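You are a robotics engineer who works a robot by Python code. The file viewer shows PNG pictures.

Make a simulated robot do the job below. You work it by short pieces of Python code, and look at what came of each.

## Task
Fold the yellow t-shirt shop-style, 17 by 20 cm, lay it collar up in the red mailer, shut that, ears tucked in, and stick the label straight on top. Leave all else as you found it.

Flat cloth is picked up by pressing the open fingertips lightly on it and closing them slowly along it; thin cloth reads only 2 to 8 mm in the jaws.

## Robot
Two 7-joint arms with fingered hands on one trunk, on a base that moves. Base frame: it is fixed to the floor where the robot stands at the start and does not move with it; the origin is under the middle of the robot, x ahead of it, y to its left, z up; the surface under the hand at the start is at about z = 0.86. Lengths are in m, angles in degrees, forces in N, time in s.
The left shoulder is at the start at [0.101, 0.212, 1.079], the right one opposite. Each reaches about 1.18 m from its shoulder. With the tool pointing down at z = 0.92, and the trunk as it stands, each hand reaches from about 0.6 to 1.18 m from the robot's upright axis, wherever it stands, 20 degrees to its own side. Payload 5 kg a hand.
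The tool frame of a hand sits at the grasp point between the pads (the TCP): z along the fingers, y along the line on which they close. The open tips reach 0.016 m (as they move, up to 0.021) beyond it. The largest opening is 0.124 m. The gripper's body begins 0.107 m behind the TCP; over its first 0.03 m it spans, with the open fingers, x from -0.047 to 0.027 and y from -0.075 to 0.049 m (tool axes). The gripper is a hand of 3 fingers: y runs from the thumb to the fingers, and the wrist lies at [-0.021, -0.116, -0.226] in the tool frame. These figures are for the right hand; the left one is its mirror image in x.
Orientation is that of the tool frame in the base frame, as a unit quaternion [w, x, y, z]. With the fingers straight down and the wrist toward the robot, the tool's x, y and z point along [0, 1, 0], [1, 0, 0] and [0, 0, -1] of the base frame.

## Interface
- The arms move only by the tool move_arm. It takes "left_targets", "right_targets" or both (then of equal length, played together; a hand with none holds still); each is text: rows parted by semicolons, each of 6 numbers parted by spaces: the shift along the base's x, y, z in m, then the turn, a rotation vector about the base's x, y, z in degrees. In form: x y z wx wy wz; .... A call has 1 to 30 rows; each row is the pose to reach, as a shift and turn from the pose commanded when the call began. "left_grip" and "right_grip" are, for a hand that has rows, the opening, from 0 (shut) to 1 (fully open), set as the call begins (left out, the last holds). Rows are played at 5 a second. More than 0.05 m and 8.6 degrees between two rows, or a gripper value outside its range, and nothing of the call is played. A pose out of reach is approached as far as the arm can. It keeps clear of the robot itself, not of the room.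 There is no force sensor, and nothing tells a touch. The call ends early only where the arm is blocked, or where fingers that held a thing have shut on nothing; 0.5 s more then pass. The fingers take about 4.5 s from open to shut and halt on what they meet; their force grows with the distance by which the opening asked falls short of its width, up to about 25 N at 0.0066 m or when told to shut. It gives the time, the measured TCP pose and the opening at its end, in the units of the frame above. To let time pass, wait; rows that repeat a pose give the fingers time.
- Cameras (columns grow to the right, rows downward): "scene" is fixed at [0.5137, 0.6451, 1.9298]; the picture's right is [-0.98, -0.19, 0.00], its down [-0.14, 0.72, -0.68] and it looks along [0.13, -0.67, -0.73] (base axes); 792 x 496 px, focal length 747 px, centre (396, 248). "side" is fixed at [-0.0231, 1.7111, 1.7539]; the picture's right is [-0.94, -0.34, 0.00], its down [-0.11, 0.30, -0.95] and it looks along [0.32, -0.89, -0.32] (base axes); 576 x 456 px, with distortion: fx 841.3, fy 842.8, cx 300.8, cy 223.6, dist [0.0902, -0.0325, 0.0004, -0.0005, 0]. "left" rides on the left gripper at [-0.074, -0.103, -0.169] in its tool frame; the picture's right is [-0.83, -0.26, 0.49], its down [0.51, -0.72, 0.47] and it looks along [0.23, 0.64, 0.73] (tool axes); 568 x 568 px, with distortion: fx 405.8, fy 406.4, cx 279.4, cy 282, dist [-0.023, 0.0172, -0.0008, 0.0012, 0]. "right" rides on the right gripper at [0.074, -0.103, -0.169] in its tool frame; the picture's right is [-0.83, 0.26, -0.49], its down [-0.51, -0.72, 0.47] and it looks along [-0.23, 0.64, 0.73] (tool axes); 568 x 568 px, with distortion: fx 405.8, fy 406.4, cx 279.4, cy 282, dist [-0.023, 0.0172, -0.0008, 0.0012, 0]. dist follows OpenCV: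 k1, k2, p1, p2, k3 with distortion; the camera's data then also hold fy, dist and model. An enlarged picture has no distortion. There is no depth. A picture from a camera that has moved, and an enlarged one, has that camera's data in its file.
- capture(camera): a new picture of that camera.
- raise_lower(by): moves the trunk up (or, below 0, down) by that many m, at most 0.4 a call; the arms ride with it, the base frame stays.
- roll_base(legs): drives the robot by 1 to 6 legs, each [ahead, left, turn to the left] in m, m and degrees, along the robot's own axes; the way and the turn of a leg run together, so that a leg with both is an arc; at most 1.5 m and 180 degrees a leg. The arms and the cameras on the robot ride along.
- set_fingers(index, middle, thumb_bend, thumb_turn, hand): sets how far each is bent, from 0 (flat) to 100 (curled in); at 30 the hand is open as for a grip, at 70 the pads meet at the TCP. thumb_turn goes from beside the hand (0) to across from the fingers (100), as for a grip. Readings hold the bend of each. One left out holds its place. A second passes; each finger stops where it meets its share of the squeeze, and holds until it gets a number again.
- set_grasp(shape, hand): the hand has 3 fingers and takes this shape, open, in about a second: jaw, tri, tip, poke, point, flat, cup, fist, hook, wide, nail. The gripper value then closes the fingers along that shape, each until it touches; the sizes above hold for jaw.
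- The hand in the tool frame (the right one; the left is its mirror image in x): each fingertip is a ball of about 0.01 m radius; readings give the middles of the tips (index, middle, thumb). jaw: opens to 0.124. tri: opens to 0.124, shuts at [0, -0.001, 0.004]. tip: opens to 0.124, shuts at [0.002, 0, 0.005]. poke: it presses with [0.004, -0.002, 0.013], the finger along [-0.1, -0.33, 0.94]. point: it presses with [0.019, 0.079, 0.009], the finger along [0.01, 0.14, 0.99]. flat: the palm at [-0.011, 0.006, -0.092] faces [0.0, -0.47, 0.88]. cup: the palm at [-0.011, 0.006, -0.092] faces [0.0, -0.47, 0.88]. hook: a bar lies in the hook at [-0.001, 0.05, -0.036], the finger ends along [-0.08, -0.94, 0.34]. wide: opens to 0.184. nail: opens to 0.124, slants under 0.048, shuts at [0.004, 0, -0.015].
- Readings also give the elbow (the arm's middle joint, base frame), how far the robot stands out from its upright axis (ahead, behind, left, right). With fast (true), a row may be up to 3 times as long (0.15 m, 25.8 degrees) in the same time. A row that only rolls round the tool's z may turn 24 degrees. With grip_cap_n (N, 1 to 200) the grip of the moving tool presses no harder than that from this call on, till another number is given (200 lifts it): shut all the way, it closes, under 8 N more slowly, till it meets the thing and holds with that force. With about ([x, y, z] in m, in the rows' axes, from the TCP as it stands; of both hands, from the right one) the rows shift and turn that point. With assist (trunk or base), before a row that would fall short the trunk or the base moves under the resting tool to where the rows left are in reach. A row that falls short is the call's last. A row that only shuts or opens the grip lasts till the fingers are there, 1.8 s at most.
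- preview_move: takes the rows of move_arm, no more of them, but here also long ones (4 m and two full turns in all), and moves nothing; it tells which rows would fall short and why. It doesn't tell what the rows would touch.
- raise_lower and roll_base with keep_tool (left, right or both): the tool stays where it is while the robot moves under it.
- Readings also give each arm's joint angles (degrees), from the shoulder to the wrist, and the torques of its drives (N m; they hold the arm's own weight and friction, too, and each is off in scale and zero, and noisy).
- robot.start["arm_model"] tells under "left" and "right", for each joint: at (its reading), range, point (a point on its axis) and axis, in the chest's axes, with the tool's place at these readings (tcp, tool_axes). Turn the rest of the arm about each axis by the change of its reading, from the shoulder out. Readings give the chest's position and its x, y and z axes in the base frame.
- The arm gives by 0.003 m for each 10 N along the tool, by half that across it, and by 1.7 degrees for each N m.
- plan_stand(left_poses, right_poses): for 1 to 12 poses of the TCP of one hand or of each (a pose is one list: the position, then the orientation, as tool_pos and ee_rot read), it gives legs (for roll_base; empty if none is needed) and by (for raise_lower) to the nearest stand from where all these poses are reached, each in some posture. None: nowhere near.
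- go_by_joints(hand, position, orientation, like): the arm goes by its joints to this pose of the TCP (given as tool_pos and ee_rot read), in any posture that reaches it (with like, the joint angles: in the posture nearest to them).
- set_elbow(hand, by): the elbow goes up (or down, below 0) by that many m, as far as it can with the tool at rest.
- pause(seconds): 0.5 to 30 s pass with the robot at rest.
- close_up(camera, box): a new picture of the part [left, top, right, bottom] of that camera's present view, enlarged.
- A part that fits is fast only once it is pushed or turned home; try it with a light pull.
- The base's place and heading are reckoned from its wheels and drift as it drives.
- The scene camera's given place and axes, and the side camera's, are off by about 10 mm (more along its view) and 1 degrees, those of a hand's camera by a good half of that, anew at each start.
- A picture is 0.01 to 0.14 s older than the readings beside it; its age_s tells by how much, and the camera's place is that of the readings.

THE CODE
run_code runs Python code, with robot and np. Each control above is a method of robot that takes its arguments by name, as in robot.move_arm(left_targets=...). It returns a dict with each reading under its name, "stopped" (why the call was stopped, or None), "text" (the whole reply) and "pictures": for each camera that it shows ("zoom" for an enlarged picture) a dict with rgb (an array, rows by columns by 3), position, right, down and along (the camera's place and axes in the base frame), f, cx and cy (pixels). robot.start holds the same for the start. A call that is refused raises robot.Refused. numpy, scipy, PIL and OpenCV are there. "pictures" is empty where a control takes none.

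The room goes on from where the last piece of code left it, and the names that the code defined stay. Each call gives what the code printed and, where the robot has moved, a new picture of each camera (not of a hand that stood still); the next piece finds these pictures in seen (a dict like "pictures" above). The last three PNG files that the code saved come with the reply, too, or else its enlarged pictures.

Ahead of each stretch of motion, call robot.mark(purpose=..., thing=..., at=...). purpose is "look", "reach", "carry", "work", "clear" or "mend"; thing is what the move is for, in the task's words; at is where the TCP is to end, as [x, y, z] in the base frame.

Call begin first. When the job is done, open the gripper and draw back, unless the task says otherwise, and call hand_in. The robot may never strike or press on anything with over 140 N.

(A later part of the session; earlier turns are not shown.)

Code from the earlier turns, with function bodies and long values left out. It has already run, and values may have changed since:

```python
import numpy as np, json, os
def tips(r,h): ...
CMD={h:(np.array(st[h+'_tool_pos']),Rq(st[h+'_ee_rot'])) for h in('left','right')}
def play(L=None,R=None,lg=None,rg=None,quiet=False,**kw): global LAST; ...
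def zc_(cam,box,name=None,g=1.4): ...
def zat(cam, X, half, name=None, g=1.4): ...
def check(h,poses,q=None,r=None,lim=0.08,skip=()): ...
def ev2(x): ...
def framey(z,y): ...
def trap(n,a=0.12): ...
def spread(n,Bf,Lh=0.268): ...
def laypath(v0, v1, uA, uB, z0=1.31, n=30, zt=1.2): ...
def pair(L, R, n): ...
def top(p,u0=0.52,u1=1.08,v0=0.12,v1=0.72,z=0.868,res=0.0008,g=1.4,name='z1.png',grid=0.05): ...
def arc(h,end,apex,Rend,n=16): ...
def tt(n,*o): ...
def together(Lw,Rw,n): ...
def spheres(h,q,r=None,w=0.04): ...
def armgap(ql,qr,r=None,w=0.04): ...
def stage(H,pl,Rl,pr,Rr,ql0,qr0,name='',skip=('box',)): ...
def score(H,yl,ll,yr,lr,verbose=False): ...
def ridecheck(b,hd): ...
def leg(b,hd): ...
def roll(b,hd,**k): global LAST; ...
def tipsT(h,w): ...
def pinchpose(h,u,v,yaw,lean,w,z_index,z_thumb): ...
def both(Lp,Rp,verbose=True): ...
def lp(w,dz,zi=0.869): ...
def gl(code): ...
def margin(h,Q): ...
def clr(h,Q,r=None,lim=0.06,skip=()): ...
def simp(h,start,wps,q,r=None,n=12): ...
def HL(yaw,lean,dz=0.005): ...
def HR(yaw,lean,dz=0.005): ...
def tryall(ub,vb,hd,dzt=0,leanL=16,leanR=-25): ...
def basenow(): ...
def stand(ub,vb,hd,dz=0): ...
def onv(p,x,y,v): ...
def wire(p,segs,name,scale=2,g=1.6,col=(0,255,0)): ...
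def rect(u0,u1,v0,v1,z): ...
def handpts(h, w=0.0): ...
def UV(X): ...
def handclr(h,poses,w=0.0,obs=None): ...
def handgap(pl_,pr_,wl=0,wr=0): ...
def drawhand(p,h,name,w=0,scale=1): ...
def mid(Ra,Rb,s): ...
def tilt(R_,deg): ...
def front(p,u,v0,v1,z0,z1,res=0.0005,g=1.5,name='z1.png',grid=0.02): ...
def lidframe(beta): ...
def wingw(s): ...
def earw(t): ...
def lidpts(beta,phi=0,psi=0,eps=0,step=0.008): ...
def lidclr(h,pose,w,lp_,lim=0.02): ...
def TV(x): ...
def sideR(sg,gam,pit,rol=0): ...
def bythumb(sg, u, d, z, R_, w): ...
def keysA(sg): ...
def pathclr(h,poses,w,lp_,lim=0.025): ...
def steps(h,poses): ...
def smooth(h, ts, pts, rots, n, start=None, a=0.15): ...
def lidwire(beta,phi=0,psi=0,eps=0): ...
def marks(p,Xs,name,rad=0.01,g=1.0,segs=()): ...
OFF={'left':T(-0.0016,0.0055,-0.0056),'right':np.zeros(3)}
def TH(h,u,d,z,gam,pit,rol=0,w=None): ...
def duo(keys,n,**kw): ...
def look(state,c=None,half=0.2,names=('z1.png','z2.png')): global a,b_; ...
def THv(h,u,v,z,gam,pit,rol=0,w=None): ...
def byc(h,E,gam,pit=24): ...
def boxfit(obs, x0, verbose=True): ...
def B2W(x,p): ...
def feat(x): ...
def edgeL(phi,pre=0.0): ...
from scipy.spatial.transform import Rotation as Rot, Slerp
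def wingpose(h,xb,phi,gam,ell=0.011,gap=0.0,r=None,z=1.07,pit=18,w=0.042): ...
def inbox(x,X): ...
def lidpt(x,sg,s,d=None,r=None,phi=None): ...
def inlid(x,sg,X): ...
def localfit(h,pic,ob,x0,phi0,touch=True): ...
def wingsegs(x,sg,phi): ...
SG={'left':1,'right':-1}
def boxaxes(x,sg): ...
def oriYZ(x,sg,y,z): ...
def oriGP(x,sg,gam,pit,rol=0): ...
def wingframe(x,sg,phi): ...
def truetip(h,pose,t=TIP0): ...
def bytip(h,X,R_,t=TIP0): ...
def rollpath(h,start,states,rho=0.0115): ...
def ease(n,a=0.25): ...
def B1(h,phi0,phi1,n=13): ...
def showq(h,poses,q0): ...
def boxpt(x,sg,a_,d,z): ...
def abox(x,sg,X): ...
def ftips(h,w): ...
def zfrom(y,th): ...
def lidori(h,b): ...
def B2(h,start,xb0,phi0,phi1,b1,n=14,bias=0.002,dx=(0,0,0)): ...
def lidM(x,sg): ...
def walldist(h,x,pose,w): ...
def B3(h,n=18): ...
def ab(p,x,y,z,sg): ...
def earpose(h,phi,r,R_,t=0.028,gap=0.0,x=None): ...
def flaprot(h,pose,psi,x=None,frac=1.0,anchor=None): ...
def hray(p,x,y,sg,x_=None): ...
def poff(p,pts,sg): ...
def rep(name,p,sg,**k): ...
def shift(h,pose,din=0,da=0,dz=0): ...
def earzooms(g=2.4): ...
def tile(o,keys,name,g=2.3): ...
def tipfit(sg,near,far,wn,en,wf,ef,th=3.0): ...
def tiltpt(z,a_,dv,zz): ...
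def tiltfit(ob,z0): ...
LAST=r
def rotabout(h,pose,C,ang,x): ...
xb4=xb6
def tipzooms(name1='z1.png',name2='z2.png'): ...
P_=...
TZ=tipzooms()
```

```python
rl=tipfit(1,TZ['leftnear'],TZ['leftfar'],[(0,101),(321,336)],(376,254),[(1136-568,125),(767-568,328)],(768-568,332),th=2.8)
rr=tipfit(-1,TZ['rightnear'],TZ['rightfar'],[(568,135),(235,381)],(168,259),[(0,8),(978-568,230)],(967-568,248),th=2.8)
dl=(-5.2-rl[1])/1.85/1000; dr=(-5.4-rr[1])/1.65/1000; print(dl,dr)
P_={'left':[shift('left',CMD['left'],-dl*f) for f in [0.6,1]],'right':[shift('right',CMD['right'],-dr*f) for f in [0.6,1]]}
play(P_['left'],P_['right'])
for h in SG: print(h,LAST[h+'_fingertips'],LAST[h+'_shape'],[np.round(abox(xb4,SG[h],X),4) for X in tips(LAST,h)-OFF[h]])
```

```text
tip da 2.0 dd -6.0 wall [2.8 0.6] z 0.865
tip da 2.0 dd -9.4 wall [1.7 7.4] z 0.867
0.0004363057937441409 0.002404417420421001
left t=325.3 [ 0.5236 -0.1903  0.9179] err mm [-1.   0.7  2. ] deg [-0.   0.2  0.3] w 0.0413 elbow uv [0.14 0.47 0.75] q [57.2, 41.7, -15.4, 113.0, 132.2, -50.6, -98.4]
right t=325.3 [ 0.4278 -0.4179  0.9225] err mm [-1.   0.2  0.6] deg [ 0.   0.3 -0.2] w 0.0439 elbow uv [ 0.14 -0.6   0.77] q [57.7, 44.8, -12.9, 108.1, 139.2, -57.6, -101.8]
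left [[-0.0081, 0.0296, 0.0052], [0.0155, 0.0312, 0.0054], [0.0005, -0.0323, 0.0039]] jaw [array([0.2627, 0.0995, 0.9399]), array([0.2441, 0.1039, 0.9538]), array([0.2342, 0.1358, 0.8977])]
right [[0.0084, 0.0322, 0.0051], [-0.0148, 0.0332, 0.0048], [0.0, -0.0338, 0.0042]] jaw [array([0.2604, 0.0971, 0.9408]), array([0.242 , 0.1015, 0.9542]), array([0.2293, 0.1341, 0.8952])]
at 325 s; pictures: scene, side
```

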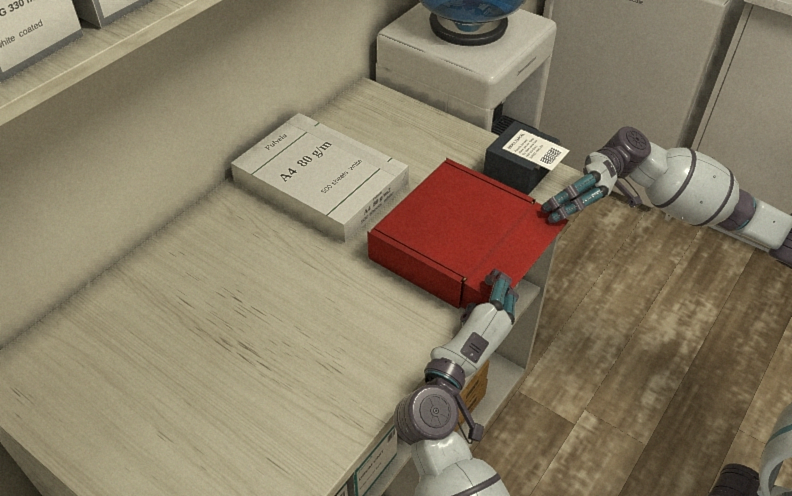

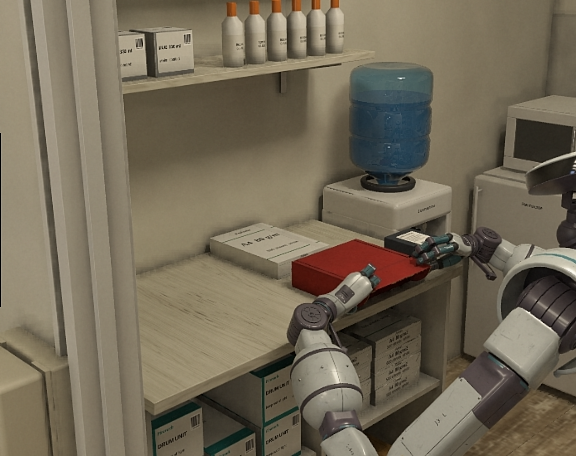

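```python
TZ=tipzooms()
```

```text
at 325 s; pictures: z1.png, z2.png
```

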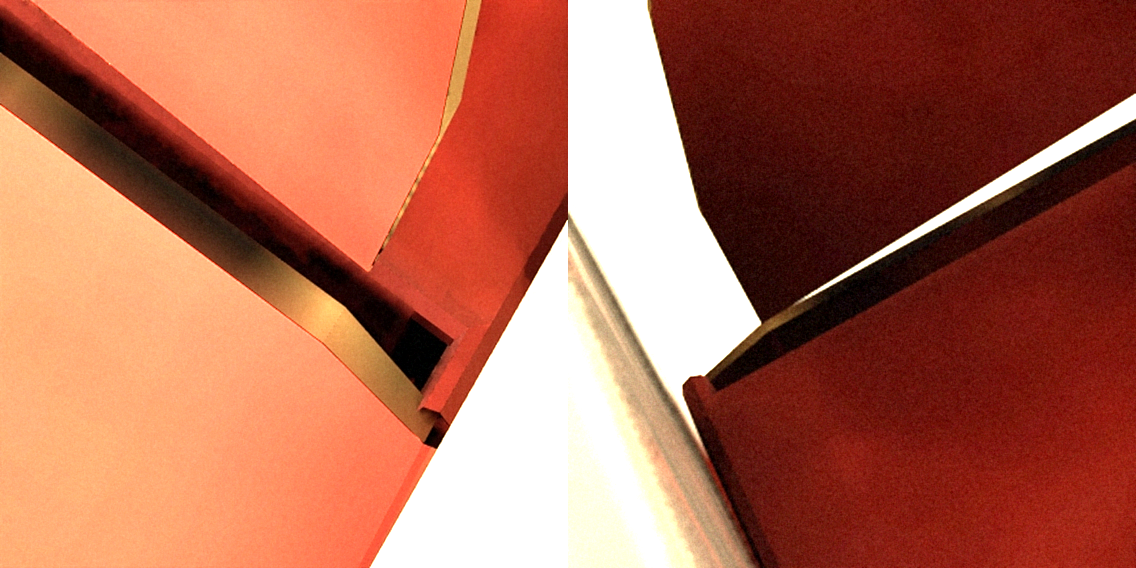

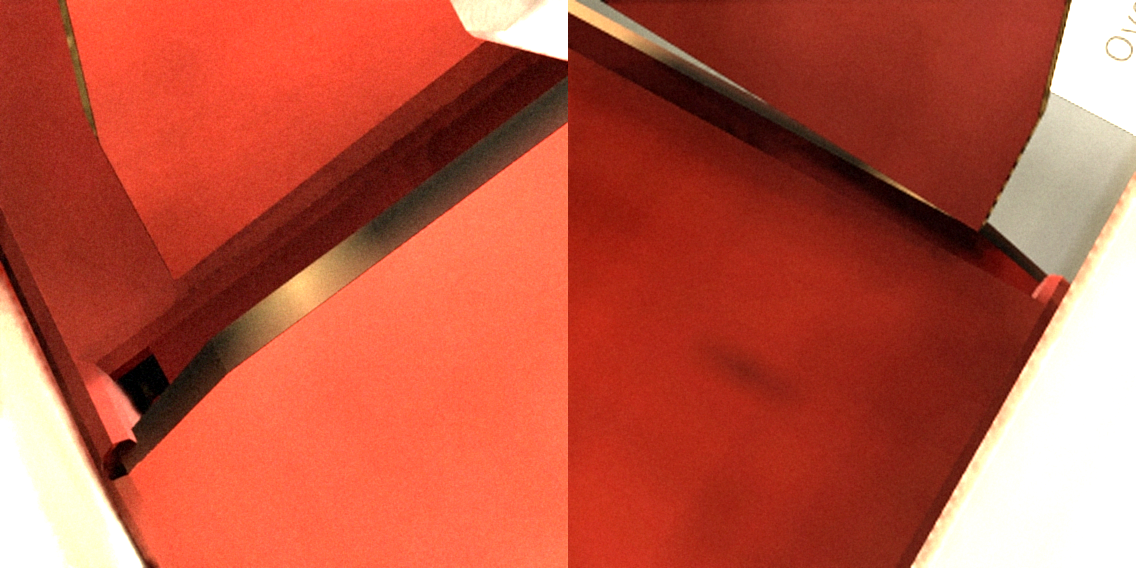

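```python
rl=tipfit(1,TZ['leftnear'],TZ['leftfar'],[(0,104),(324,344)],(370,272),[(1136-568,119),(764-568,321)],(764-568,325),th=2.8)
rr=tipfit(-1,TZ['rightnear'],TZ['rightfar'],[(568,122),(228,370)],(175,281),[(2,0),(987-568,222)],(978-568,232),th=2.8)
```

```text
tip da 1.8 dd -5.3 wall [2.6 0.8] z 0.865
tip da 1.8 dd -6.9 wall [2.3 7.8] z 0.867
at 325 s; pictures: none, as the robot has not moved
```

```python
P_={h:[flaprot(h,shift(h,CMD[h],-0.0008 if h=='right' else 0),ps) for ps in [0.1,1.0,2.3,3.7,5.0]] for h in SG}
robot.mark(purpose='work',thing='mailer ears',at=[float(v) for v in P_['left'][-1][0]])
play(P_['left'],P_['right'])
for h in SG: print(h,LAST[h+'_fingertips'],LAST[h+'_shape'],[np.round(abox(xb4,SG[h],X),4) for X in tips(LAST,h)-OFF[h]])
```

```text
left t=326.9 [ 0.5254 -0.1905  0.9148] err mm [-0.7  1.2  2.3] deg [0.1 0.4 0.3] w 0.0432 elbow uv [0.13 0.46 0.74] q [56.3, 39.9, -14.0, 112.4, 131.9, -52.8, -103.4]
right t=326.9 [ 0.4287 -0.4197  0.9194] err mm [-1.2 -0.2  0.6] deg [-0.1  0.5 -0.2] w 0.0462 elbow uv [ 0.14 -0.59  0.76] q [57.0, 43.2, -11.6, 107.5, 138.5, -59.7, -106.4]
left [[-0.0084, 0.0314, 0.0049], [0.0155, 0.0312, 0.0054], [-0.0006, -0.032, 0.0036]] jaw [array([0.2634, 0.0992, 0.9367]), array([0.2449, 0.1045, 0.9509]), array([0.2315, 0.1362, 0.8955])]
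right [[0.0084, 0.0322, 0.0051], [-0.0148, 0.0332, 0.0048], [0.0, -0.0351, 0.0044]] jaw [array([0.2604, 0.0983, 0.9362]), array([0.2431, 0.1027, 0.9511]), array([0.2248, 0.136 , 0.8924])]
at 327 s; pictures: scene, right, left, side
```

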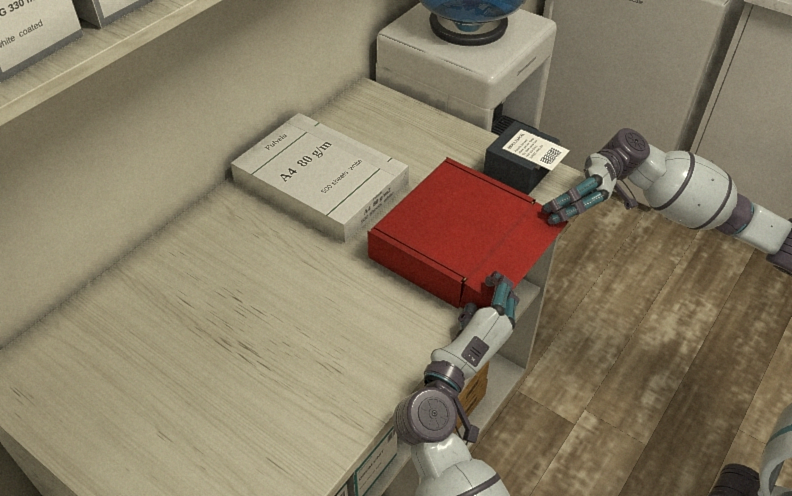

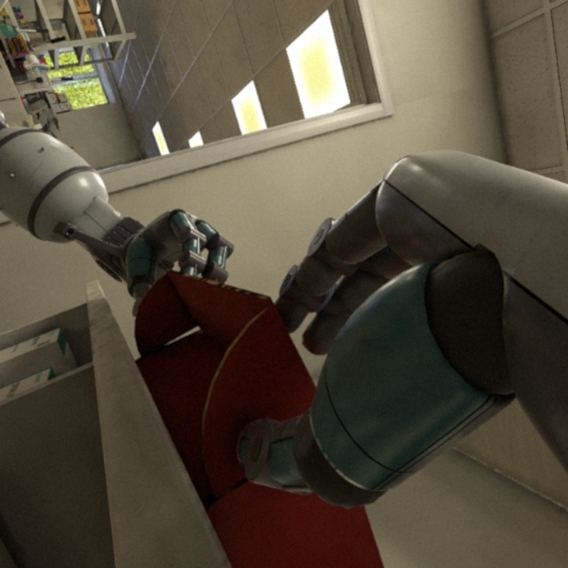

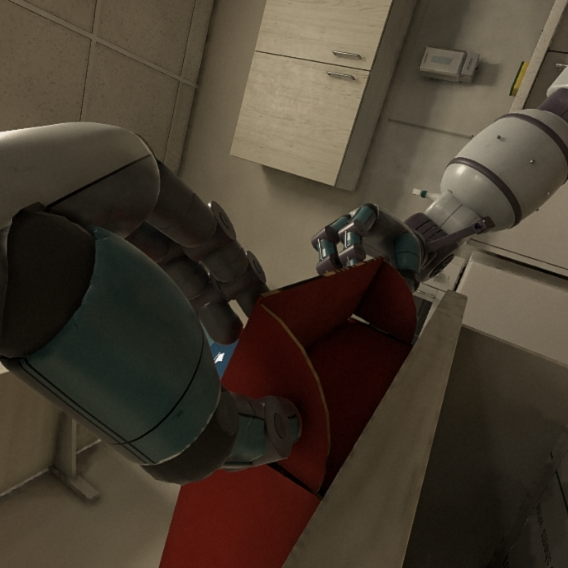

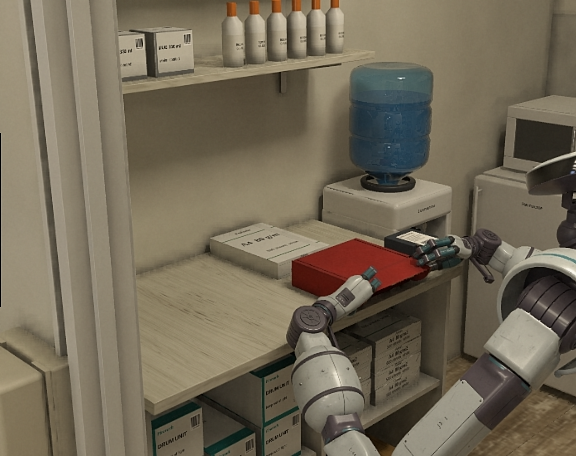

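```python
TZ=tipzooms()
b_=zc_('side',[285,210,450,335],'z3.png')
```

```text
at 327 s; pictures: z1.png, z2.png, z3.png
```

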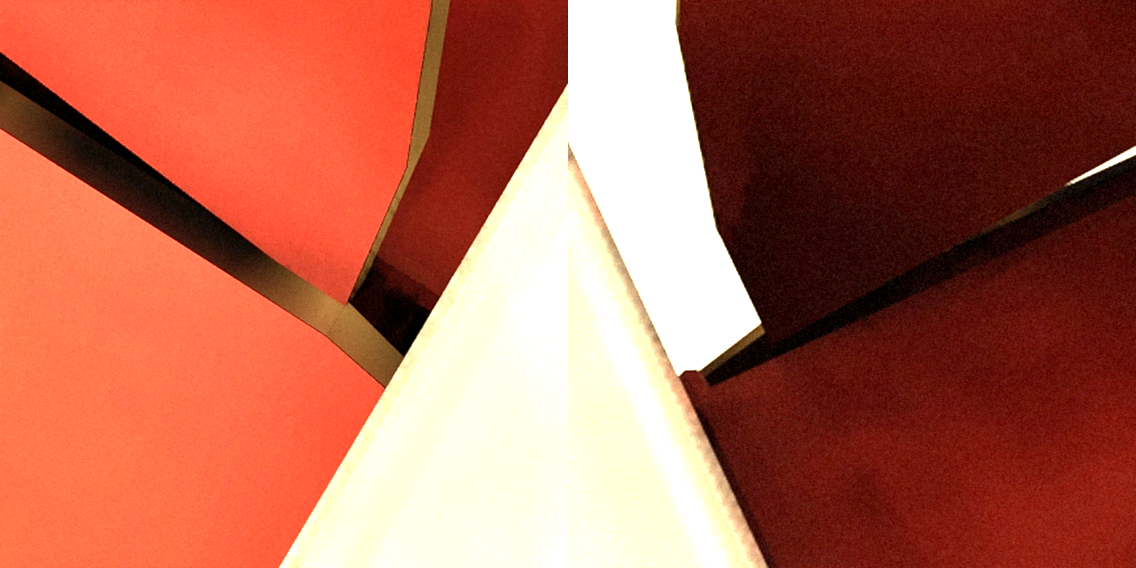

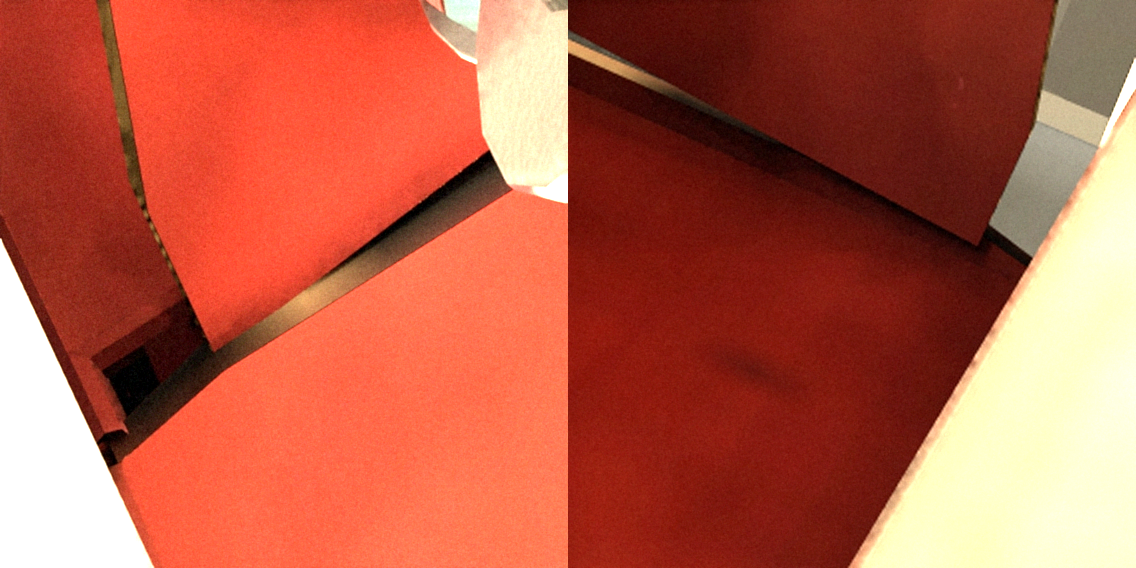

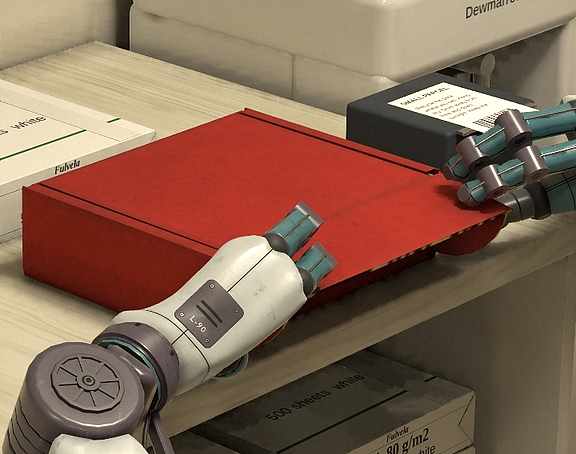

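```python
rl=tipfit(1,TZ['leftnear'],TZ['leftfar'],[(0,131),(326,335)],(347,303),[(1136-568,156),(762-568,323)],(771-568,343),th=2.8)
rr=tipfit(-1,TZ['rightnear'],TZ['rightfar'],[(510,190),(228,370)],(213,351),[(0,39),(990-568,227)],(978-568,246),th=2.8)
```

```text
tip da 0.0 dd -4.1 wall [2.8 0.2] z 0.865
tip da -0.1 dd -3.4 wall [1.8 7.6] z 0.866
at 327 s; pictures: none, as the robot has not moved
```

```python
sched=[(0.0,0.0004,0.0007),(0.2,0.0007,0.0012),(1.2,0.0008,0.0014),(2.4,0.0009,0.0015),(3.5,0.0009,0.0015)]
P_={h:[flaprot(h,shift(h,CMD[h],s[1 if h=='left' else 2]),s[0]) for s in sched] for h in SG}
play(P_['left'],P_['right'])
for h in SG: print(h,LAST[h+'_fingertips'],LAST[h+'_shape'],[np.round(abox(xb4,SG[h],X),4) for X in tips(LAST,h)-OFF[h]])
```

```text
left t=328.6 [ 0.5264 -0.1917  0.9126] err mm [-0.5  1.4  2.4] deg [-0.1  0.4  0.2] w 0.0422 elbow uv [0.14 0.45 0.73] q [56.0, 38.6, -13.1, 111.9, 131.7, -54.4, -107.0]
right t=328.6 [ 0.4305 -0.4185  0.9174] err mm [-1.2  0.2  0.6] deg [-0.2  0.4 -0.4] w 0.0459 elbow uv [ 0.14 -0.58  0.75] q [56.8, 42.4, -11.2, 107.5, 138.2, -60.5, -109.8]
left [[-0.0093, 0.0317, 0.0056], [0.0155, 0.0312, 0.0054], [0.0004, -0.0322, 0.0046]] jaw [array([0.2634, 0.0977, 0.9329]), array([0.2454, 0.1038, 0.9488]), array([0.2273, 0.135 , 0.8945])]
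right [[0.0084, 0.0322, 0.0051], [-0.0148, 0.0332, 0.0048], [0.0, -0.0351, 0.0044]] jaw [array([0.2602, 0.0964, 0.933 ]), array([0.2439, 0.1008, 0.9489]), array([0.222 , 0.1343, 0.8916])]
at 329 s; pictures: scene, right, left, side
```

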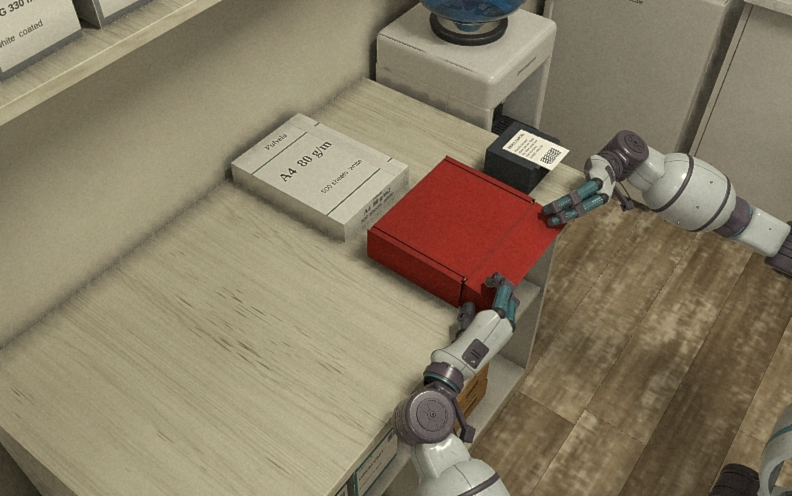

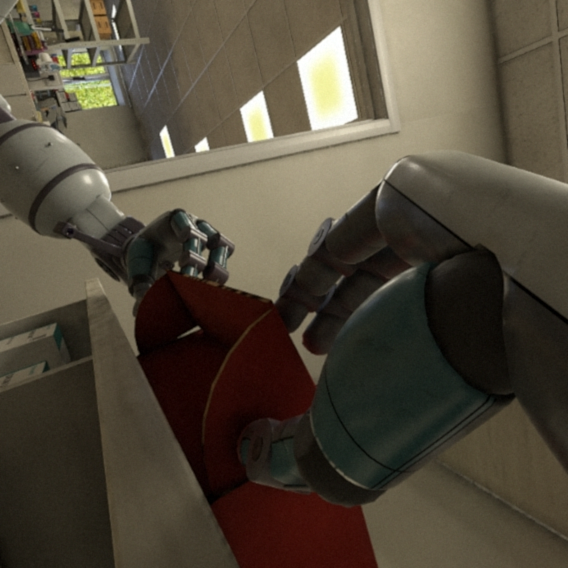

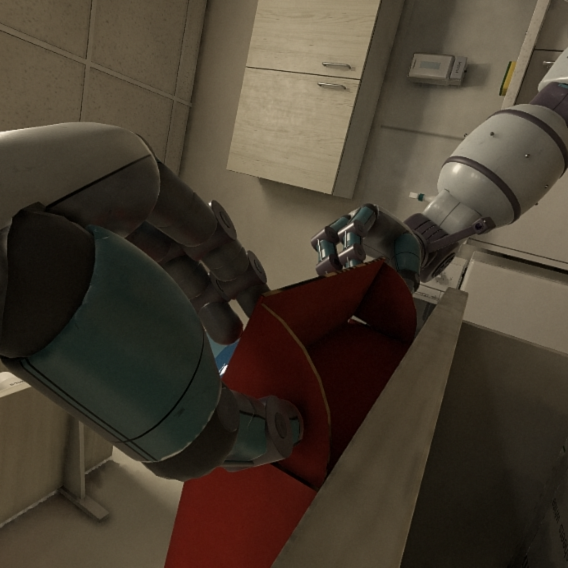

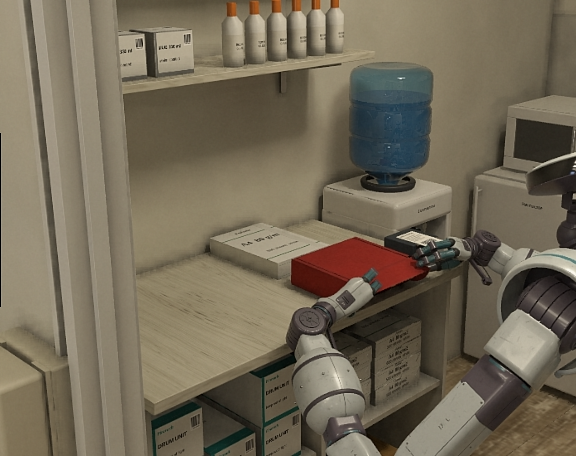

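```python
TZ=tipzooms()
b_=zc_('side',[285,210,450,335],'z3.png')
```

```text
at 329 s; pictures: z1.png, z2.png, z3.png
```

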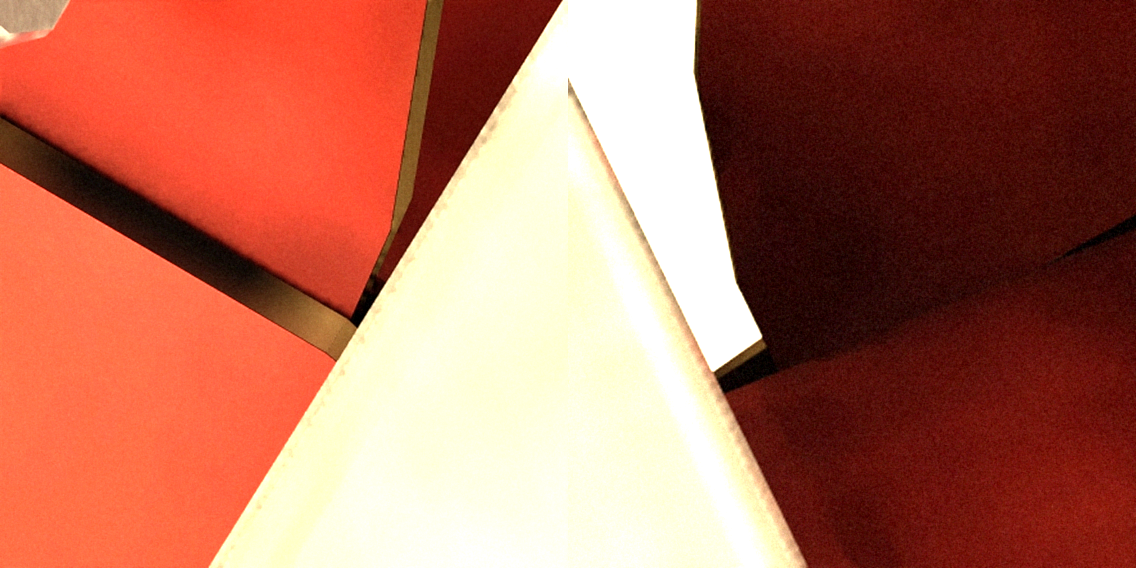

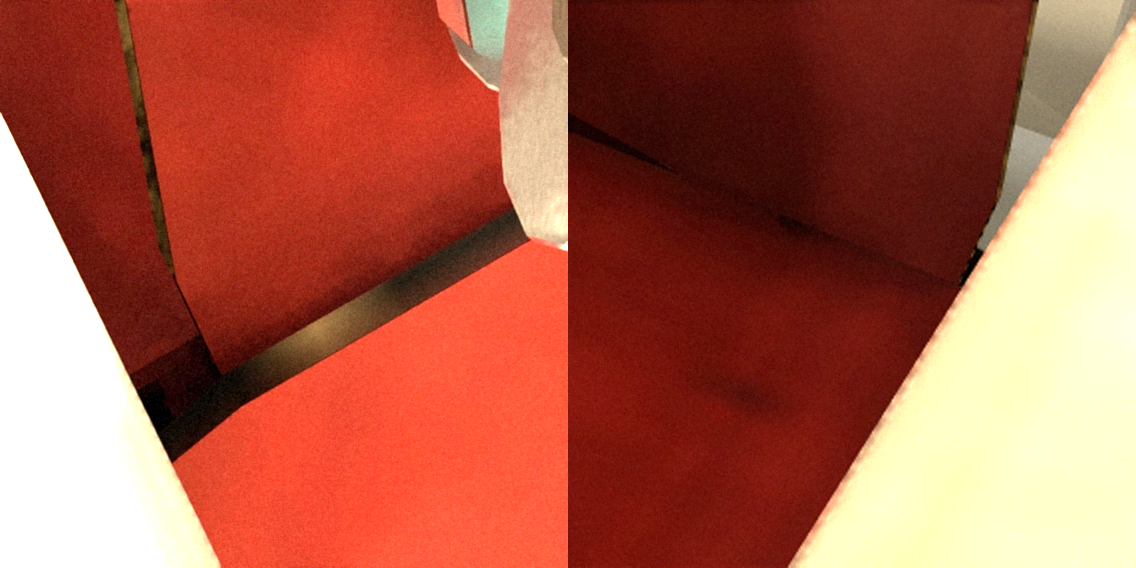

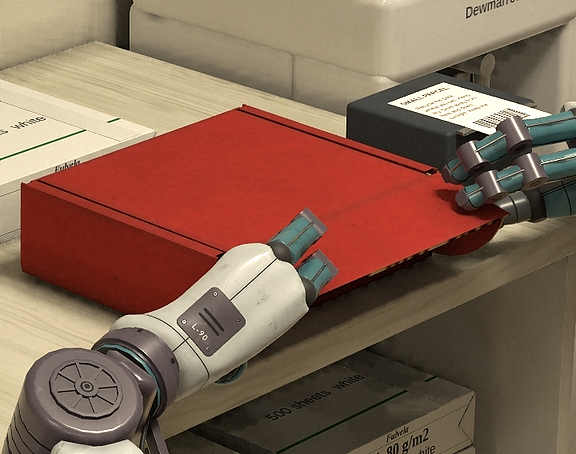

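```python
P_={}
for h in SG:
    ti=np.array(LAST[h+'_fingertips'][0])
    P_[h]=[shift(h,flaprot(h,CMD[h],ps,frac=0.6,anchor=ti),da=-0.004*ps/11) for ps in [1.2,3.5,6.2,9,11]]
    print(h,[np.round(abox(xb4,SG[h],truetip(h,P_[h][-1],np.array(t))),4) for t in LAST[h+'_fingertips']],walldist(h,xb4+np.array([0.006,0,0,0]),P_[h][-1],0.044))
    check(h,P_[h],skip=('lid','lid2','box'))
play(P_['left'],P_['right'])
b_=zc_('side',[285,210,450,335],'z3.png')
a=zc_('scene',[360,135,600,325],'z1.png',g=1.6)
```

```text
left [array([0.256 , 0.0966, 0.9199]), array([0.24  , 0.1027, 0.9378]), array([0.2153, 0.134 , 0.8863])] (0.0068, 24)
left q [  56.   36.  -12.  110.  131.  -58. -115.] err 0.000 margin 32 (J5) {'table': (0.003, 'fore')}
right [array([0.2531, 0.0963, 0.9225]), array([0.2389, 0.1007, 0.9403]), array([0.21  , 0.1336, 0.8858])] (0.0025, 24)
right q [  57.   40.  -10.  105.  138.  -64. -117.] err 0.000 margin 25 (J5) {'table': (0.005, 'fore'), 'disp': (0.046, 'fore'), 'label': (0.034, 'fore')}
left t=330.6 [ 0.5336 -0.1955  0.9034] err mm [-0.7  0.9  1.4] deg [-0.1  0.5  0.1] w 0.0399 elbow uv [0.14 0.43 0.72] q [55.4, 35.8, -11.8, 110.0, 131.0, -57.7, -114.3]
right t=330.6 [ 0.4377 -0.4219  0.91  ] err mm [-1.1 -0.   0.7] deg [ 0.2  0.3 -0.5] w 0.0472 elbow uv [ 0.14 -0.57  0.74] q [56.6, 39.7, -9.9, 105.6, 137.3, -63.7, -116.6]
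at 331 s; pictures: scene, right, left, side, z3.png, z1.png
```

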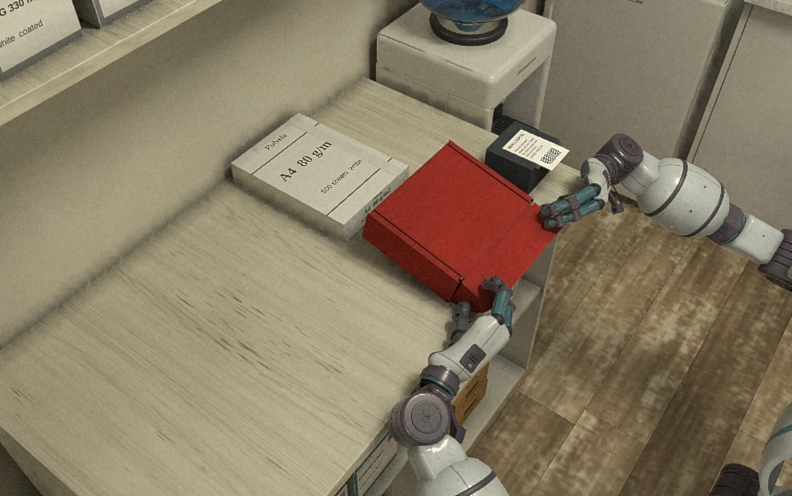

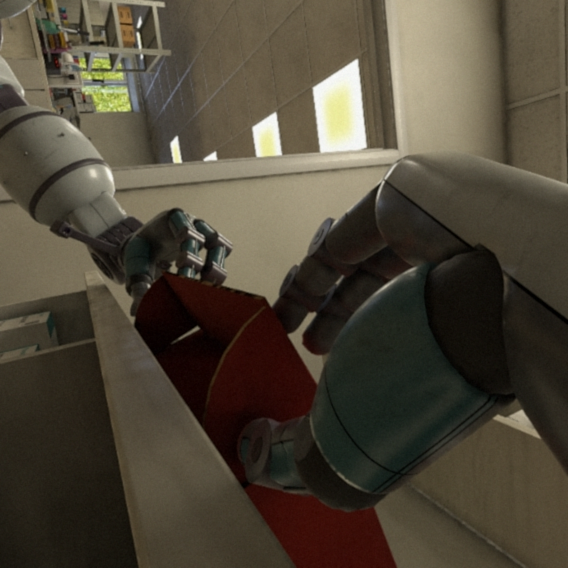

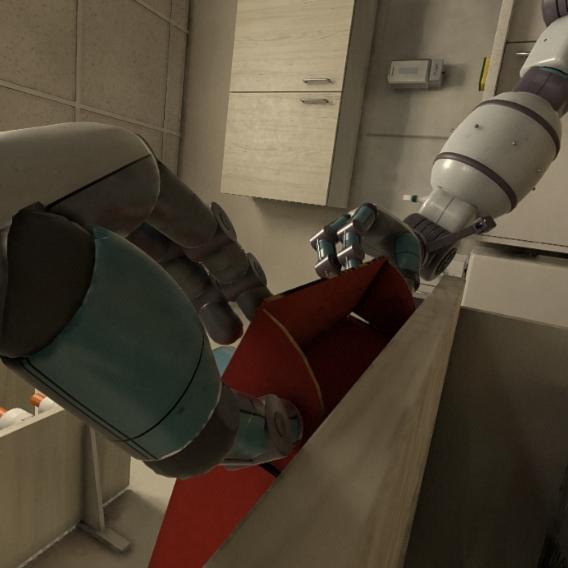

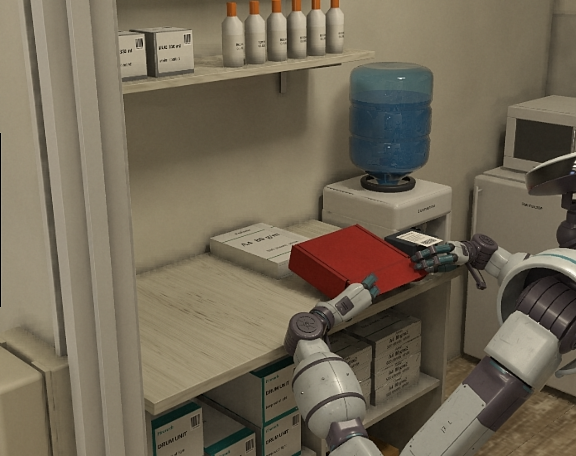

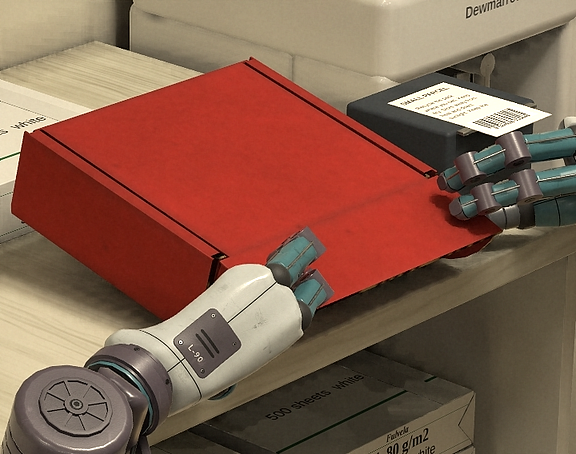

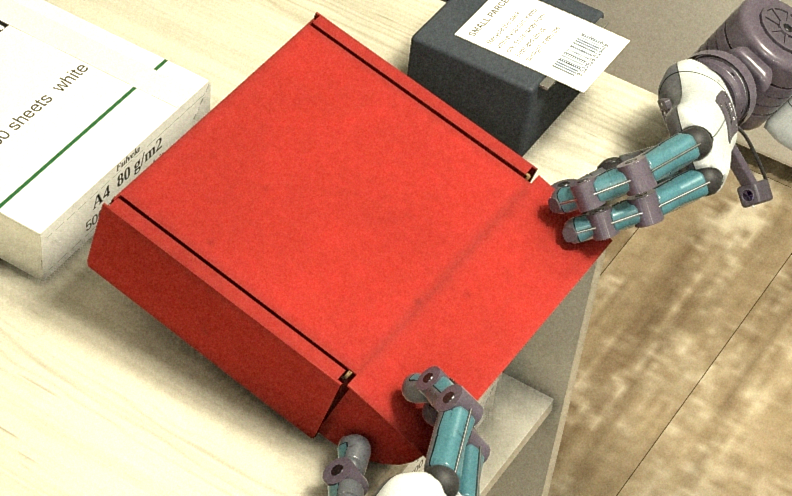

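```python
ob=[(a,(0.0,0.1305,0.937),104,207,1),(a,(0.0,0.1305,0.862),88,265,1),(a,(0.0,-0.1305,0.938),318,13,1),(a,(0.2035,-0.1305,0.938),538,168,1),(a,(0.2035,0.1305,0.861),314,437,1),(a,(0.2035,0.1305,0.937),340,385,1),
(b_,(0.0,0.1305,0.937),25,136,1),(b_,(0.0,0.1305,0.862),12,212,1),(b_,(0.0,-0.1305,0.938),252,57,1),(b_,(0.2035,-0.1305,0.938),438,171,1)]
ZT=tiltfit(ob,[0.82,-0.077,1,14])
o={}
for h,oh in [('left','right'),('right','left')]:
    X=tiltpt(ZT,0.205,SG[h]*0.126,0.905)
    o[h+'near']=zat(h,X,0.04,None); o[h+'far']=zat(oh,X,0.045,None)
tile(o,['leftnear','leftfar'],'z1.png',g=3.2); tile(o,['rightnear','rightfar'],'z2.png',g=3.0)
q5=zat('scene',tiltpt(ZT,0.204,0.125,0.895),0.045,'z3.png',g=2.4)
for h in SG: print(h,LAST[h+'_joint torques'],[np.round(abox(ZT,SG[h],X),4) for X in tips(LAST,h)-OFF[h]])
```

```text
[ 0.827  -0.0836 -0.7799 13.792 ] [ 2.1 -1.1  1.4  2.7  1.   1.4 -1.4 -0.2 -2.3  2.4 -0.3 -2.3  1.8 -3.6  0.1  1.7  0.2 -0.4 -2.4 -2.1]
left [25.71, 15.83, 9.55, 11.63, 1.02, 0.45, 0.55] [array([0.2782, 0.0976, 0.9202]), array([0.2643, 0.1024, 0.9393]), array([0.2407, 0.134 , 0.8874])]
right [26.43, 16.35, 12.39, 9.76, 1.68, 0.94, 0.23] [array([0.2727, 0.0978, 0.9234]), array([0.2583, 0.1021, 0.9411]), array([0.2309, 0.1346, 0.8873])]
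at 331 s; pictures: z1.png, z2.png, z3.png
```

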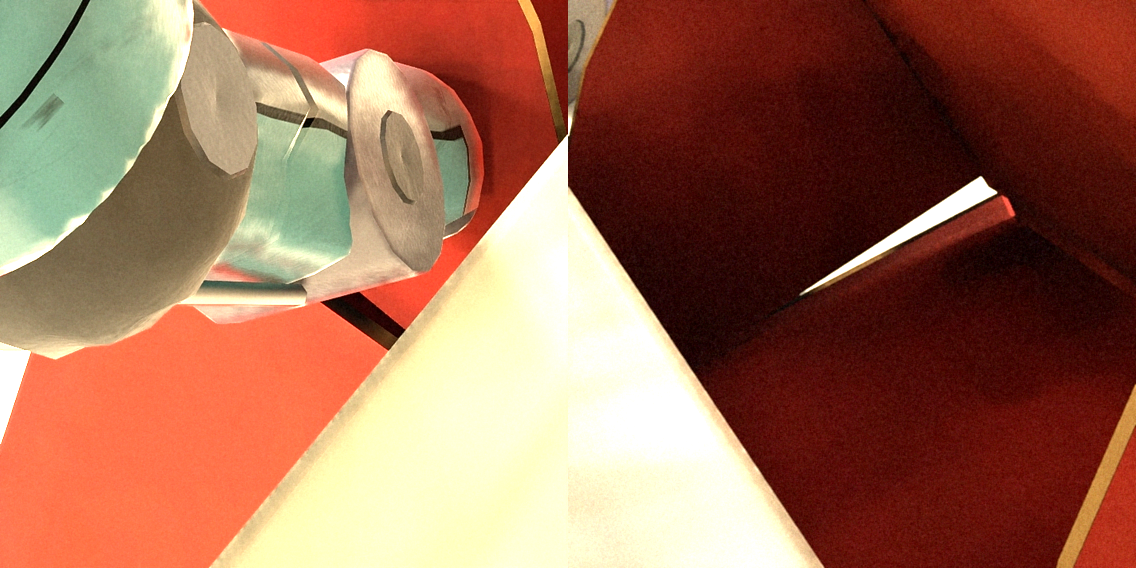

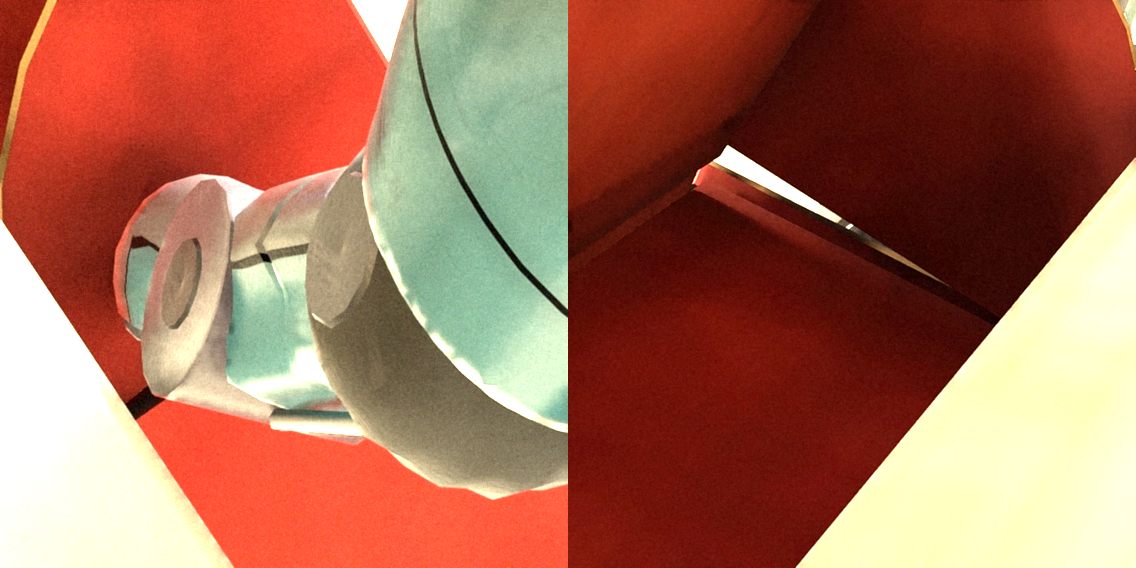

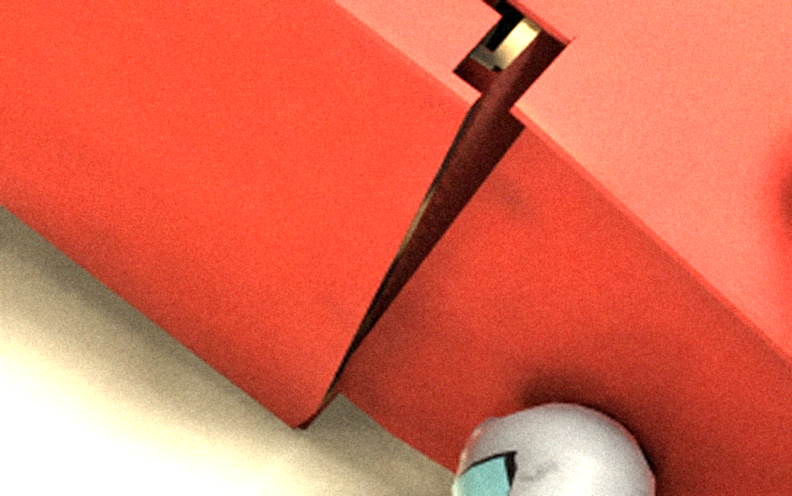

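```python
xb7=np.array([ZT[0],ZT[1],ZT[2],90.]); Cb=boxpt(xb7,1,0.2035,0,0.861)
FTn={h:np.array(LAST[h+'_fingertips']) for h in SG}
def meas(h): return (np.array(LAST[h+'_tool_pos'])-CMD[h][0])
P_={};END={}
for h,yU,th,at in [('left',0.04,30,0.232),('right',-0.04,28,0.228)]:
    sg=SG[h]; e=meas(h); P=[rotabout(h,CMD[h],Cb,-t,xb7) for t in [1.2,4,7.3,10.6,13.2]]
    pf=rotabout(h,CMD[h],Cb,-13.8,xb7); X0=abox(xb7,sg,truetip(h,pf,FTn[h][2])+e)
    y=(yU,0.6,0.8); R1=oriYZ(xb7,sg,y,zfrom(y,th)); sl=Slerp([0,1],Rot.concatenate([pf[1],R1]))
    zi=R1.apply(FTn[h][0]-FTn[h][2])[2]; X1=np.array([at,X0[1],0.9445-zi])
    for f,up in [(0.12,0.001),(0.35,0.003),(0.6,0.003),(0.83,0.002),(0.96,0.0007),(1,0)]:
        X=X0+(X1-X0)*f; P.append(bytip(h,boxpt(xb7,sg,X[0],X[1],X[2]+up)-e,sl(f),FTn[h][2]))
    P_[h]=P
    for k in [4,5,6,7,8,10]: print(h,k,[np.round(abox(xb7,sg,truetip(h,P[k],t)+e),4) for t in FTn[h]])
    print(steps(h,P)); check(h,P[4:],skip=('lid','lid2','box'))
    P2=[shift(h,flaprot(h,P[-1],s,xb7,frac=0.8,anchor=FTn[h][0]),da=-0.005*s/24) for s in [4,8,12,16,20,24]]
    check(h,P[4:]+P2,skip=('lid','lid2','box'))
```

```text
left 4 [array([0.2632, 0.0976, 0.9353]), array([0.2454, 0.1022, 0.9509]), array([0.2338, 0.1341, 0.8952])]
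left 5 [array([0.2595, 0.0968, 0.9384]), array([0.241 , 0.1019, 0.953 ]), array([0.2333, 0.1341, 0.8969])]
left 6 [array([0.2538, 0.0954, 0.9429]), array([0.2345, 0.1014, 0.956 ]), array([0.233 , 0.1341, 0.8996])]
left 7 [array([0.2474, 0.0942, 0.9451]), array([0.2273, 0.1013, 0.9565]), array([0.2326, 0.1341, 0.9004])]
left 8 [array([0.2413, 0.0935, 0.9457]), array([0.2208, 0.1015, 0.9554]), array([0.2323, 0.1341, 0.9002])]
left 10 [array([0.2368, 0.0931, 0.9445]), array([0.216 , 0.1019, 0.9531]), array([0.232 , 0.1341, 0.8987])]
(np.float64(0.005), np.float64(6.0))
left q [ 65.  50. -27. 116. 120. -31. -69.] err 0.000 margin 27 (J4) {'table': (0.017, 'fore')}
left q [ 57.  40. -17. 113. 123. -38. -96.] err 0.000 margin 27 (J4) {'table': (0.017, 'fore')}
right 4 [array([0.2572, 0.098 , 0.9373]), array([0.2391, 0.1021, 0.9513]), array([0.2241, 0.1345, 0.8927])]
right 5 [array([0.2542, 0.0969, 0.94  ]), array([0.2356, 0.1014, 0.9532]), array([0.2243, 0.1345, 0.8942])]
right 6 [array([0.2499, 0.0949, 0.944 ]), array([0.2307, 0.1002, 0.956 ]), array([0.2252, 0.1345, 0.8967])]
right 7 [array([0.245 , 0.0931, 0.9458]), array([0.2252, 0.0994, 0.9562]), array([0.2263, 0.1345, 0.8973])]
right 8 [array([0.2403, 0.0917, 0.9459]), array([0.2202, 0.0989, 0.9551]), array([0.2273, 0.1345, 0.8968])]
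right 10 [array([0.2368, 0.0909, 0.9445]), array([0.2166, 0.0987, 0.9526]), array([0.228 , 0.1345, 0.8952])]
(np.float64(0.004), np.float64(5.5))
right q [ 62.  52. -21. 113. 131. -39. -80.] err 0.000 margin 25 (J5) {'table': (0.017, 'fore'), 'disp': (0.036, 'fore'), 'label': (0.024, 'fore')}
right q [  56.   43.  -13.  110.  131.  -45. -103.] err 0.000 margin 25 (J5) {'table': (0.017, 'fore'), 'disp': (0.036, 'fore'), 'label': (0.024, 'fore')}
at 331 s; pictures: none, as the robot has not moved
```

```python
robot.mark(purpose='mend',thing='mailer ears',at=[float(v) for v in P_['left'][-1][0]])
play(P_['left'],P_['right'])
xb4=xb7
for h in SG: print(h,LAST[h+'_fingertips'],LAST[h+'_shape'],[np.round(abox(xb4,SG[h],X),4) for X in tips(LAST,h)-OFF[h]])
a=zc_('scene',[360,135,600,325],'z1.png',g=1.6)
b_=zc_('side',[285,210,450,335],'z3.png')
```

```text
left t=333.5 [ 0.5577 -0.2093  0.9211] err mm [-0.3  0.8  1.3] deg [0.2 0.2 0.2] w 0.0422 elbow uv [0.15 0.52 0.82] q [65.5, 50.9, -27.3, 116.3, 120.2, -30.6, -68.5]
right t=333.5 [ 0.4584 -0.428   0.9237] err mm [-0.8 -0.2  0.5] deg [-0.2  0.1 -0.1] w 0.0472 elbow uv [ 0.14 -0.64  0.82] q [61.9, 53.0, -21.3, 112.9, 131.3, -37.9, -80.4]
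left [[-0.0082, 0.0295, 0.0053], [0.0155, 0.0312, 0.0054], [0.0004, -0.0323, 0.0031]] jaw [array([0.236 , 0.0931, 0.9452]), array([0.2154, 0.102 , 0.9529]), array([0.2325, 0.1353, 0.8994])]
right [[0.0084, 0.0322, 0.0051], [-0.0148, 0.0332, 0.0048], [0.0004, -0.0337, 0.0033]] jaw [array([0.2364, 0.0908, 0.9441]), array([0.2161, 0.0986, 0.9523]), array([0.2277, 0.1346, 0.895 ])]
at 333 s; pictures: scene, right, left, side, z1.png, z3.png
```

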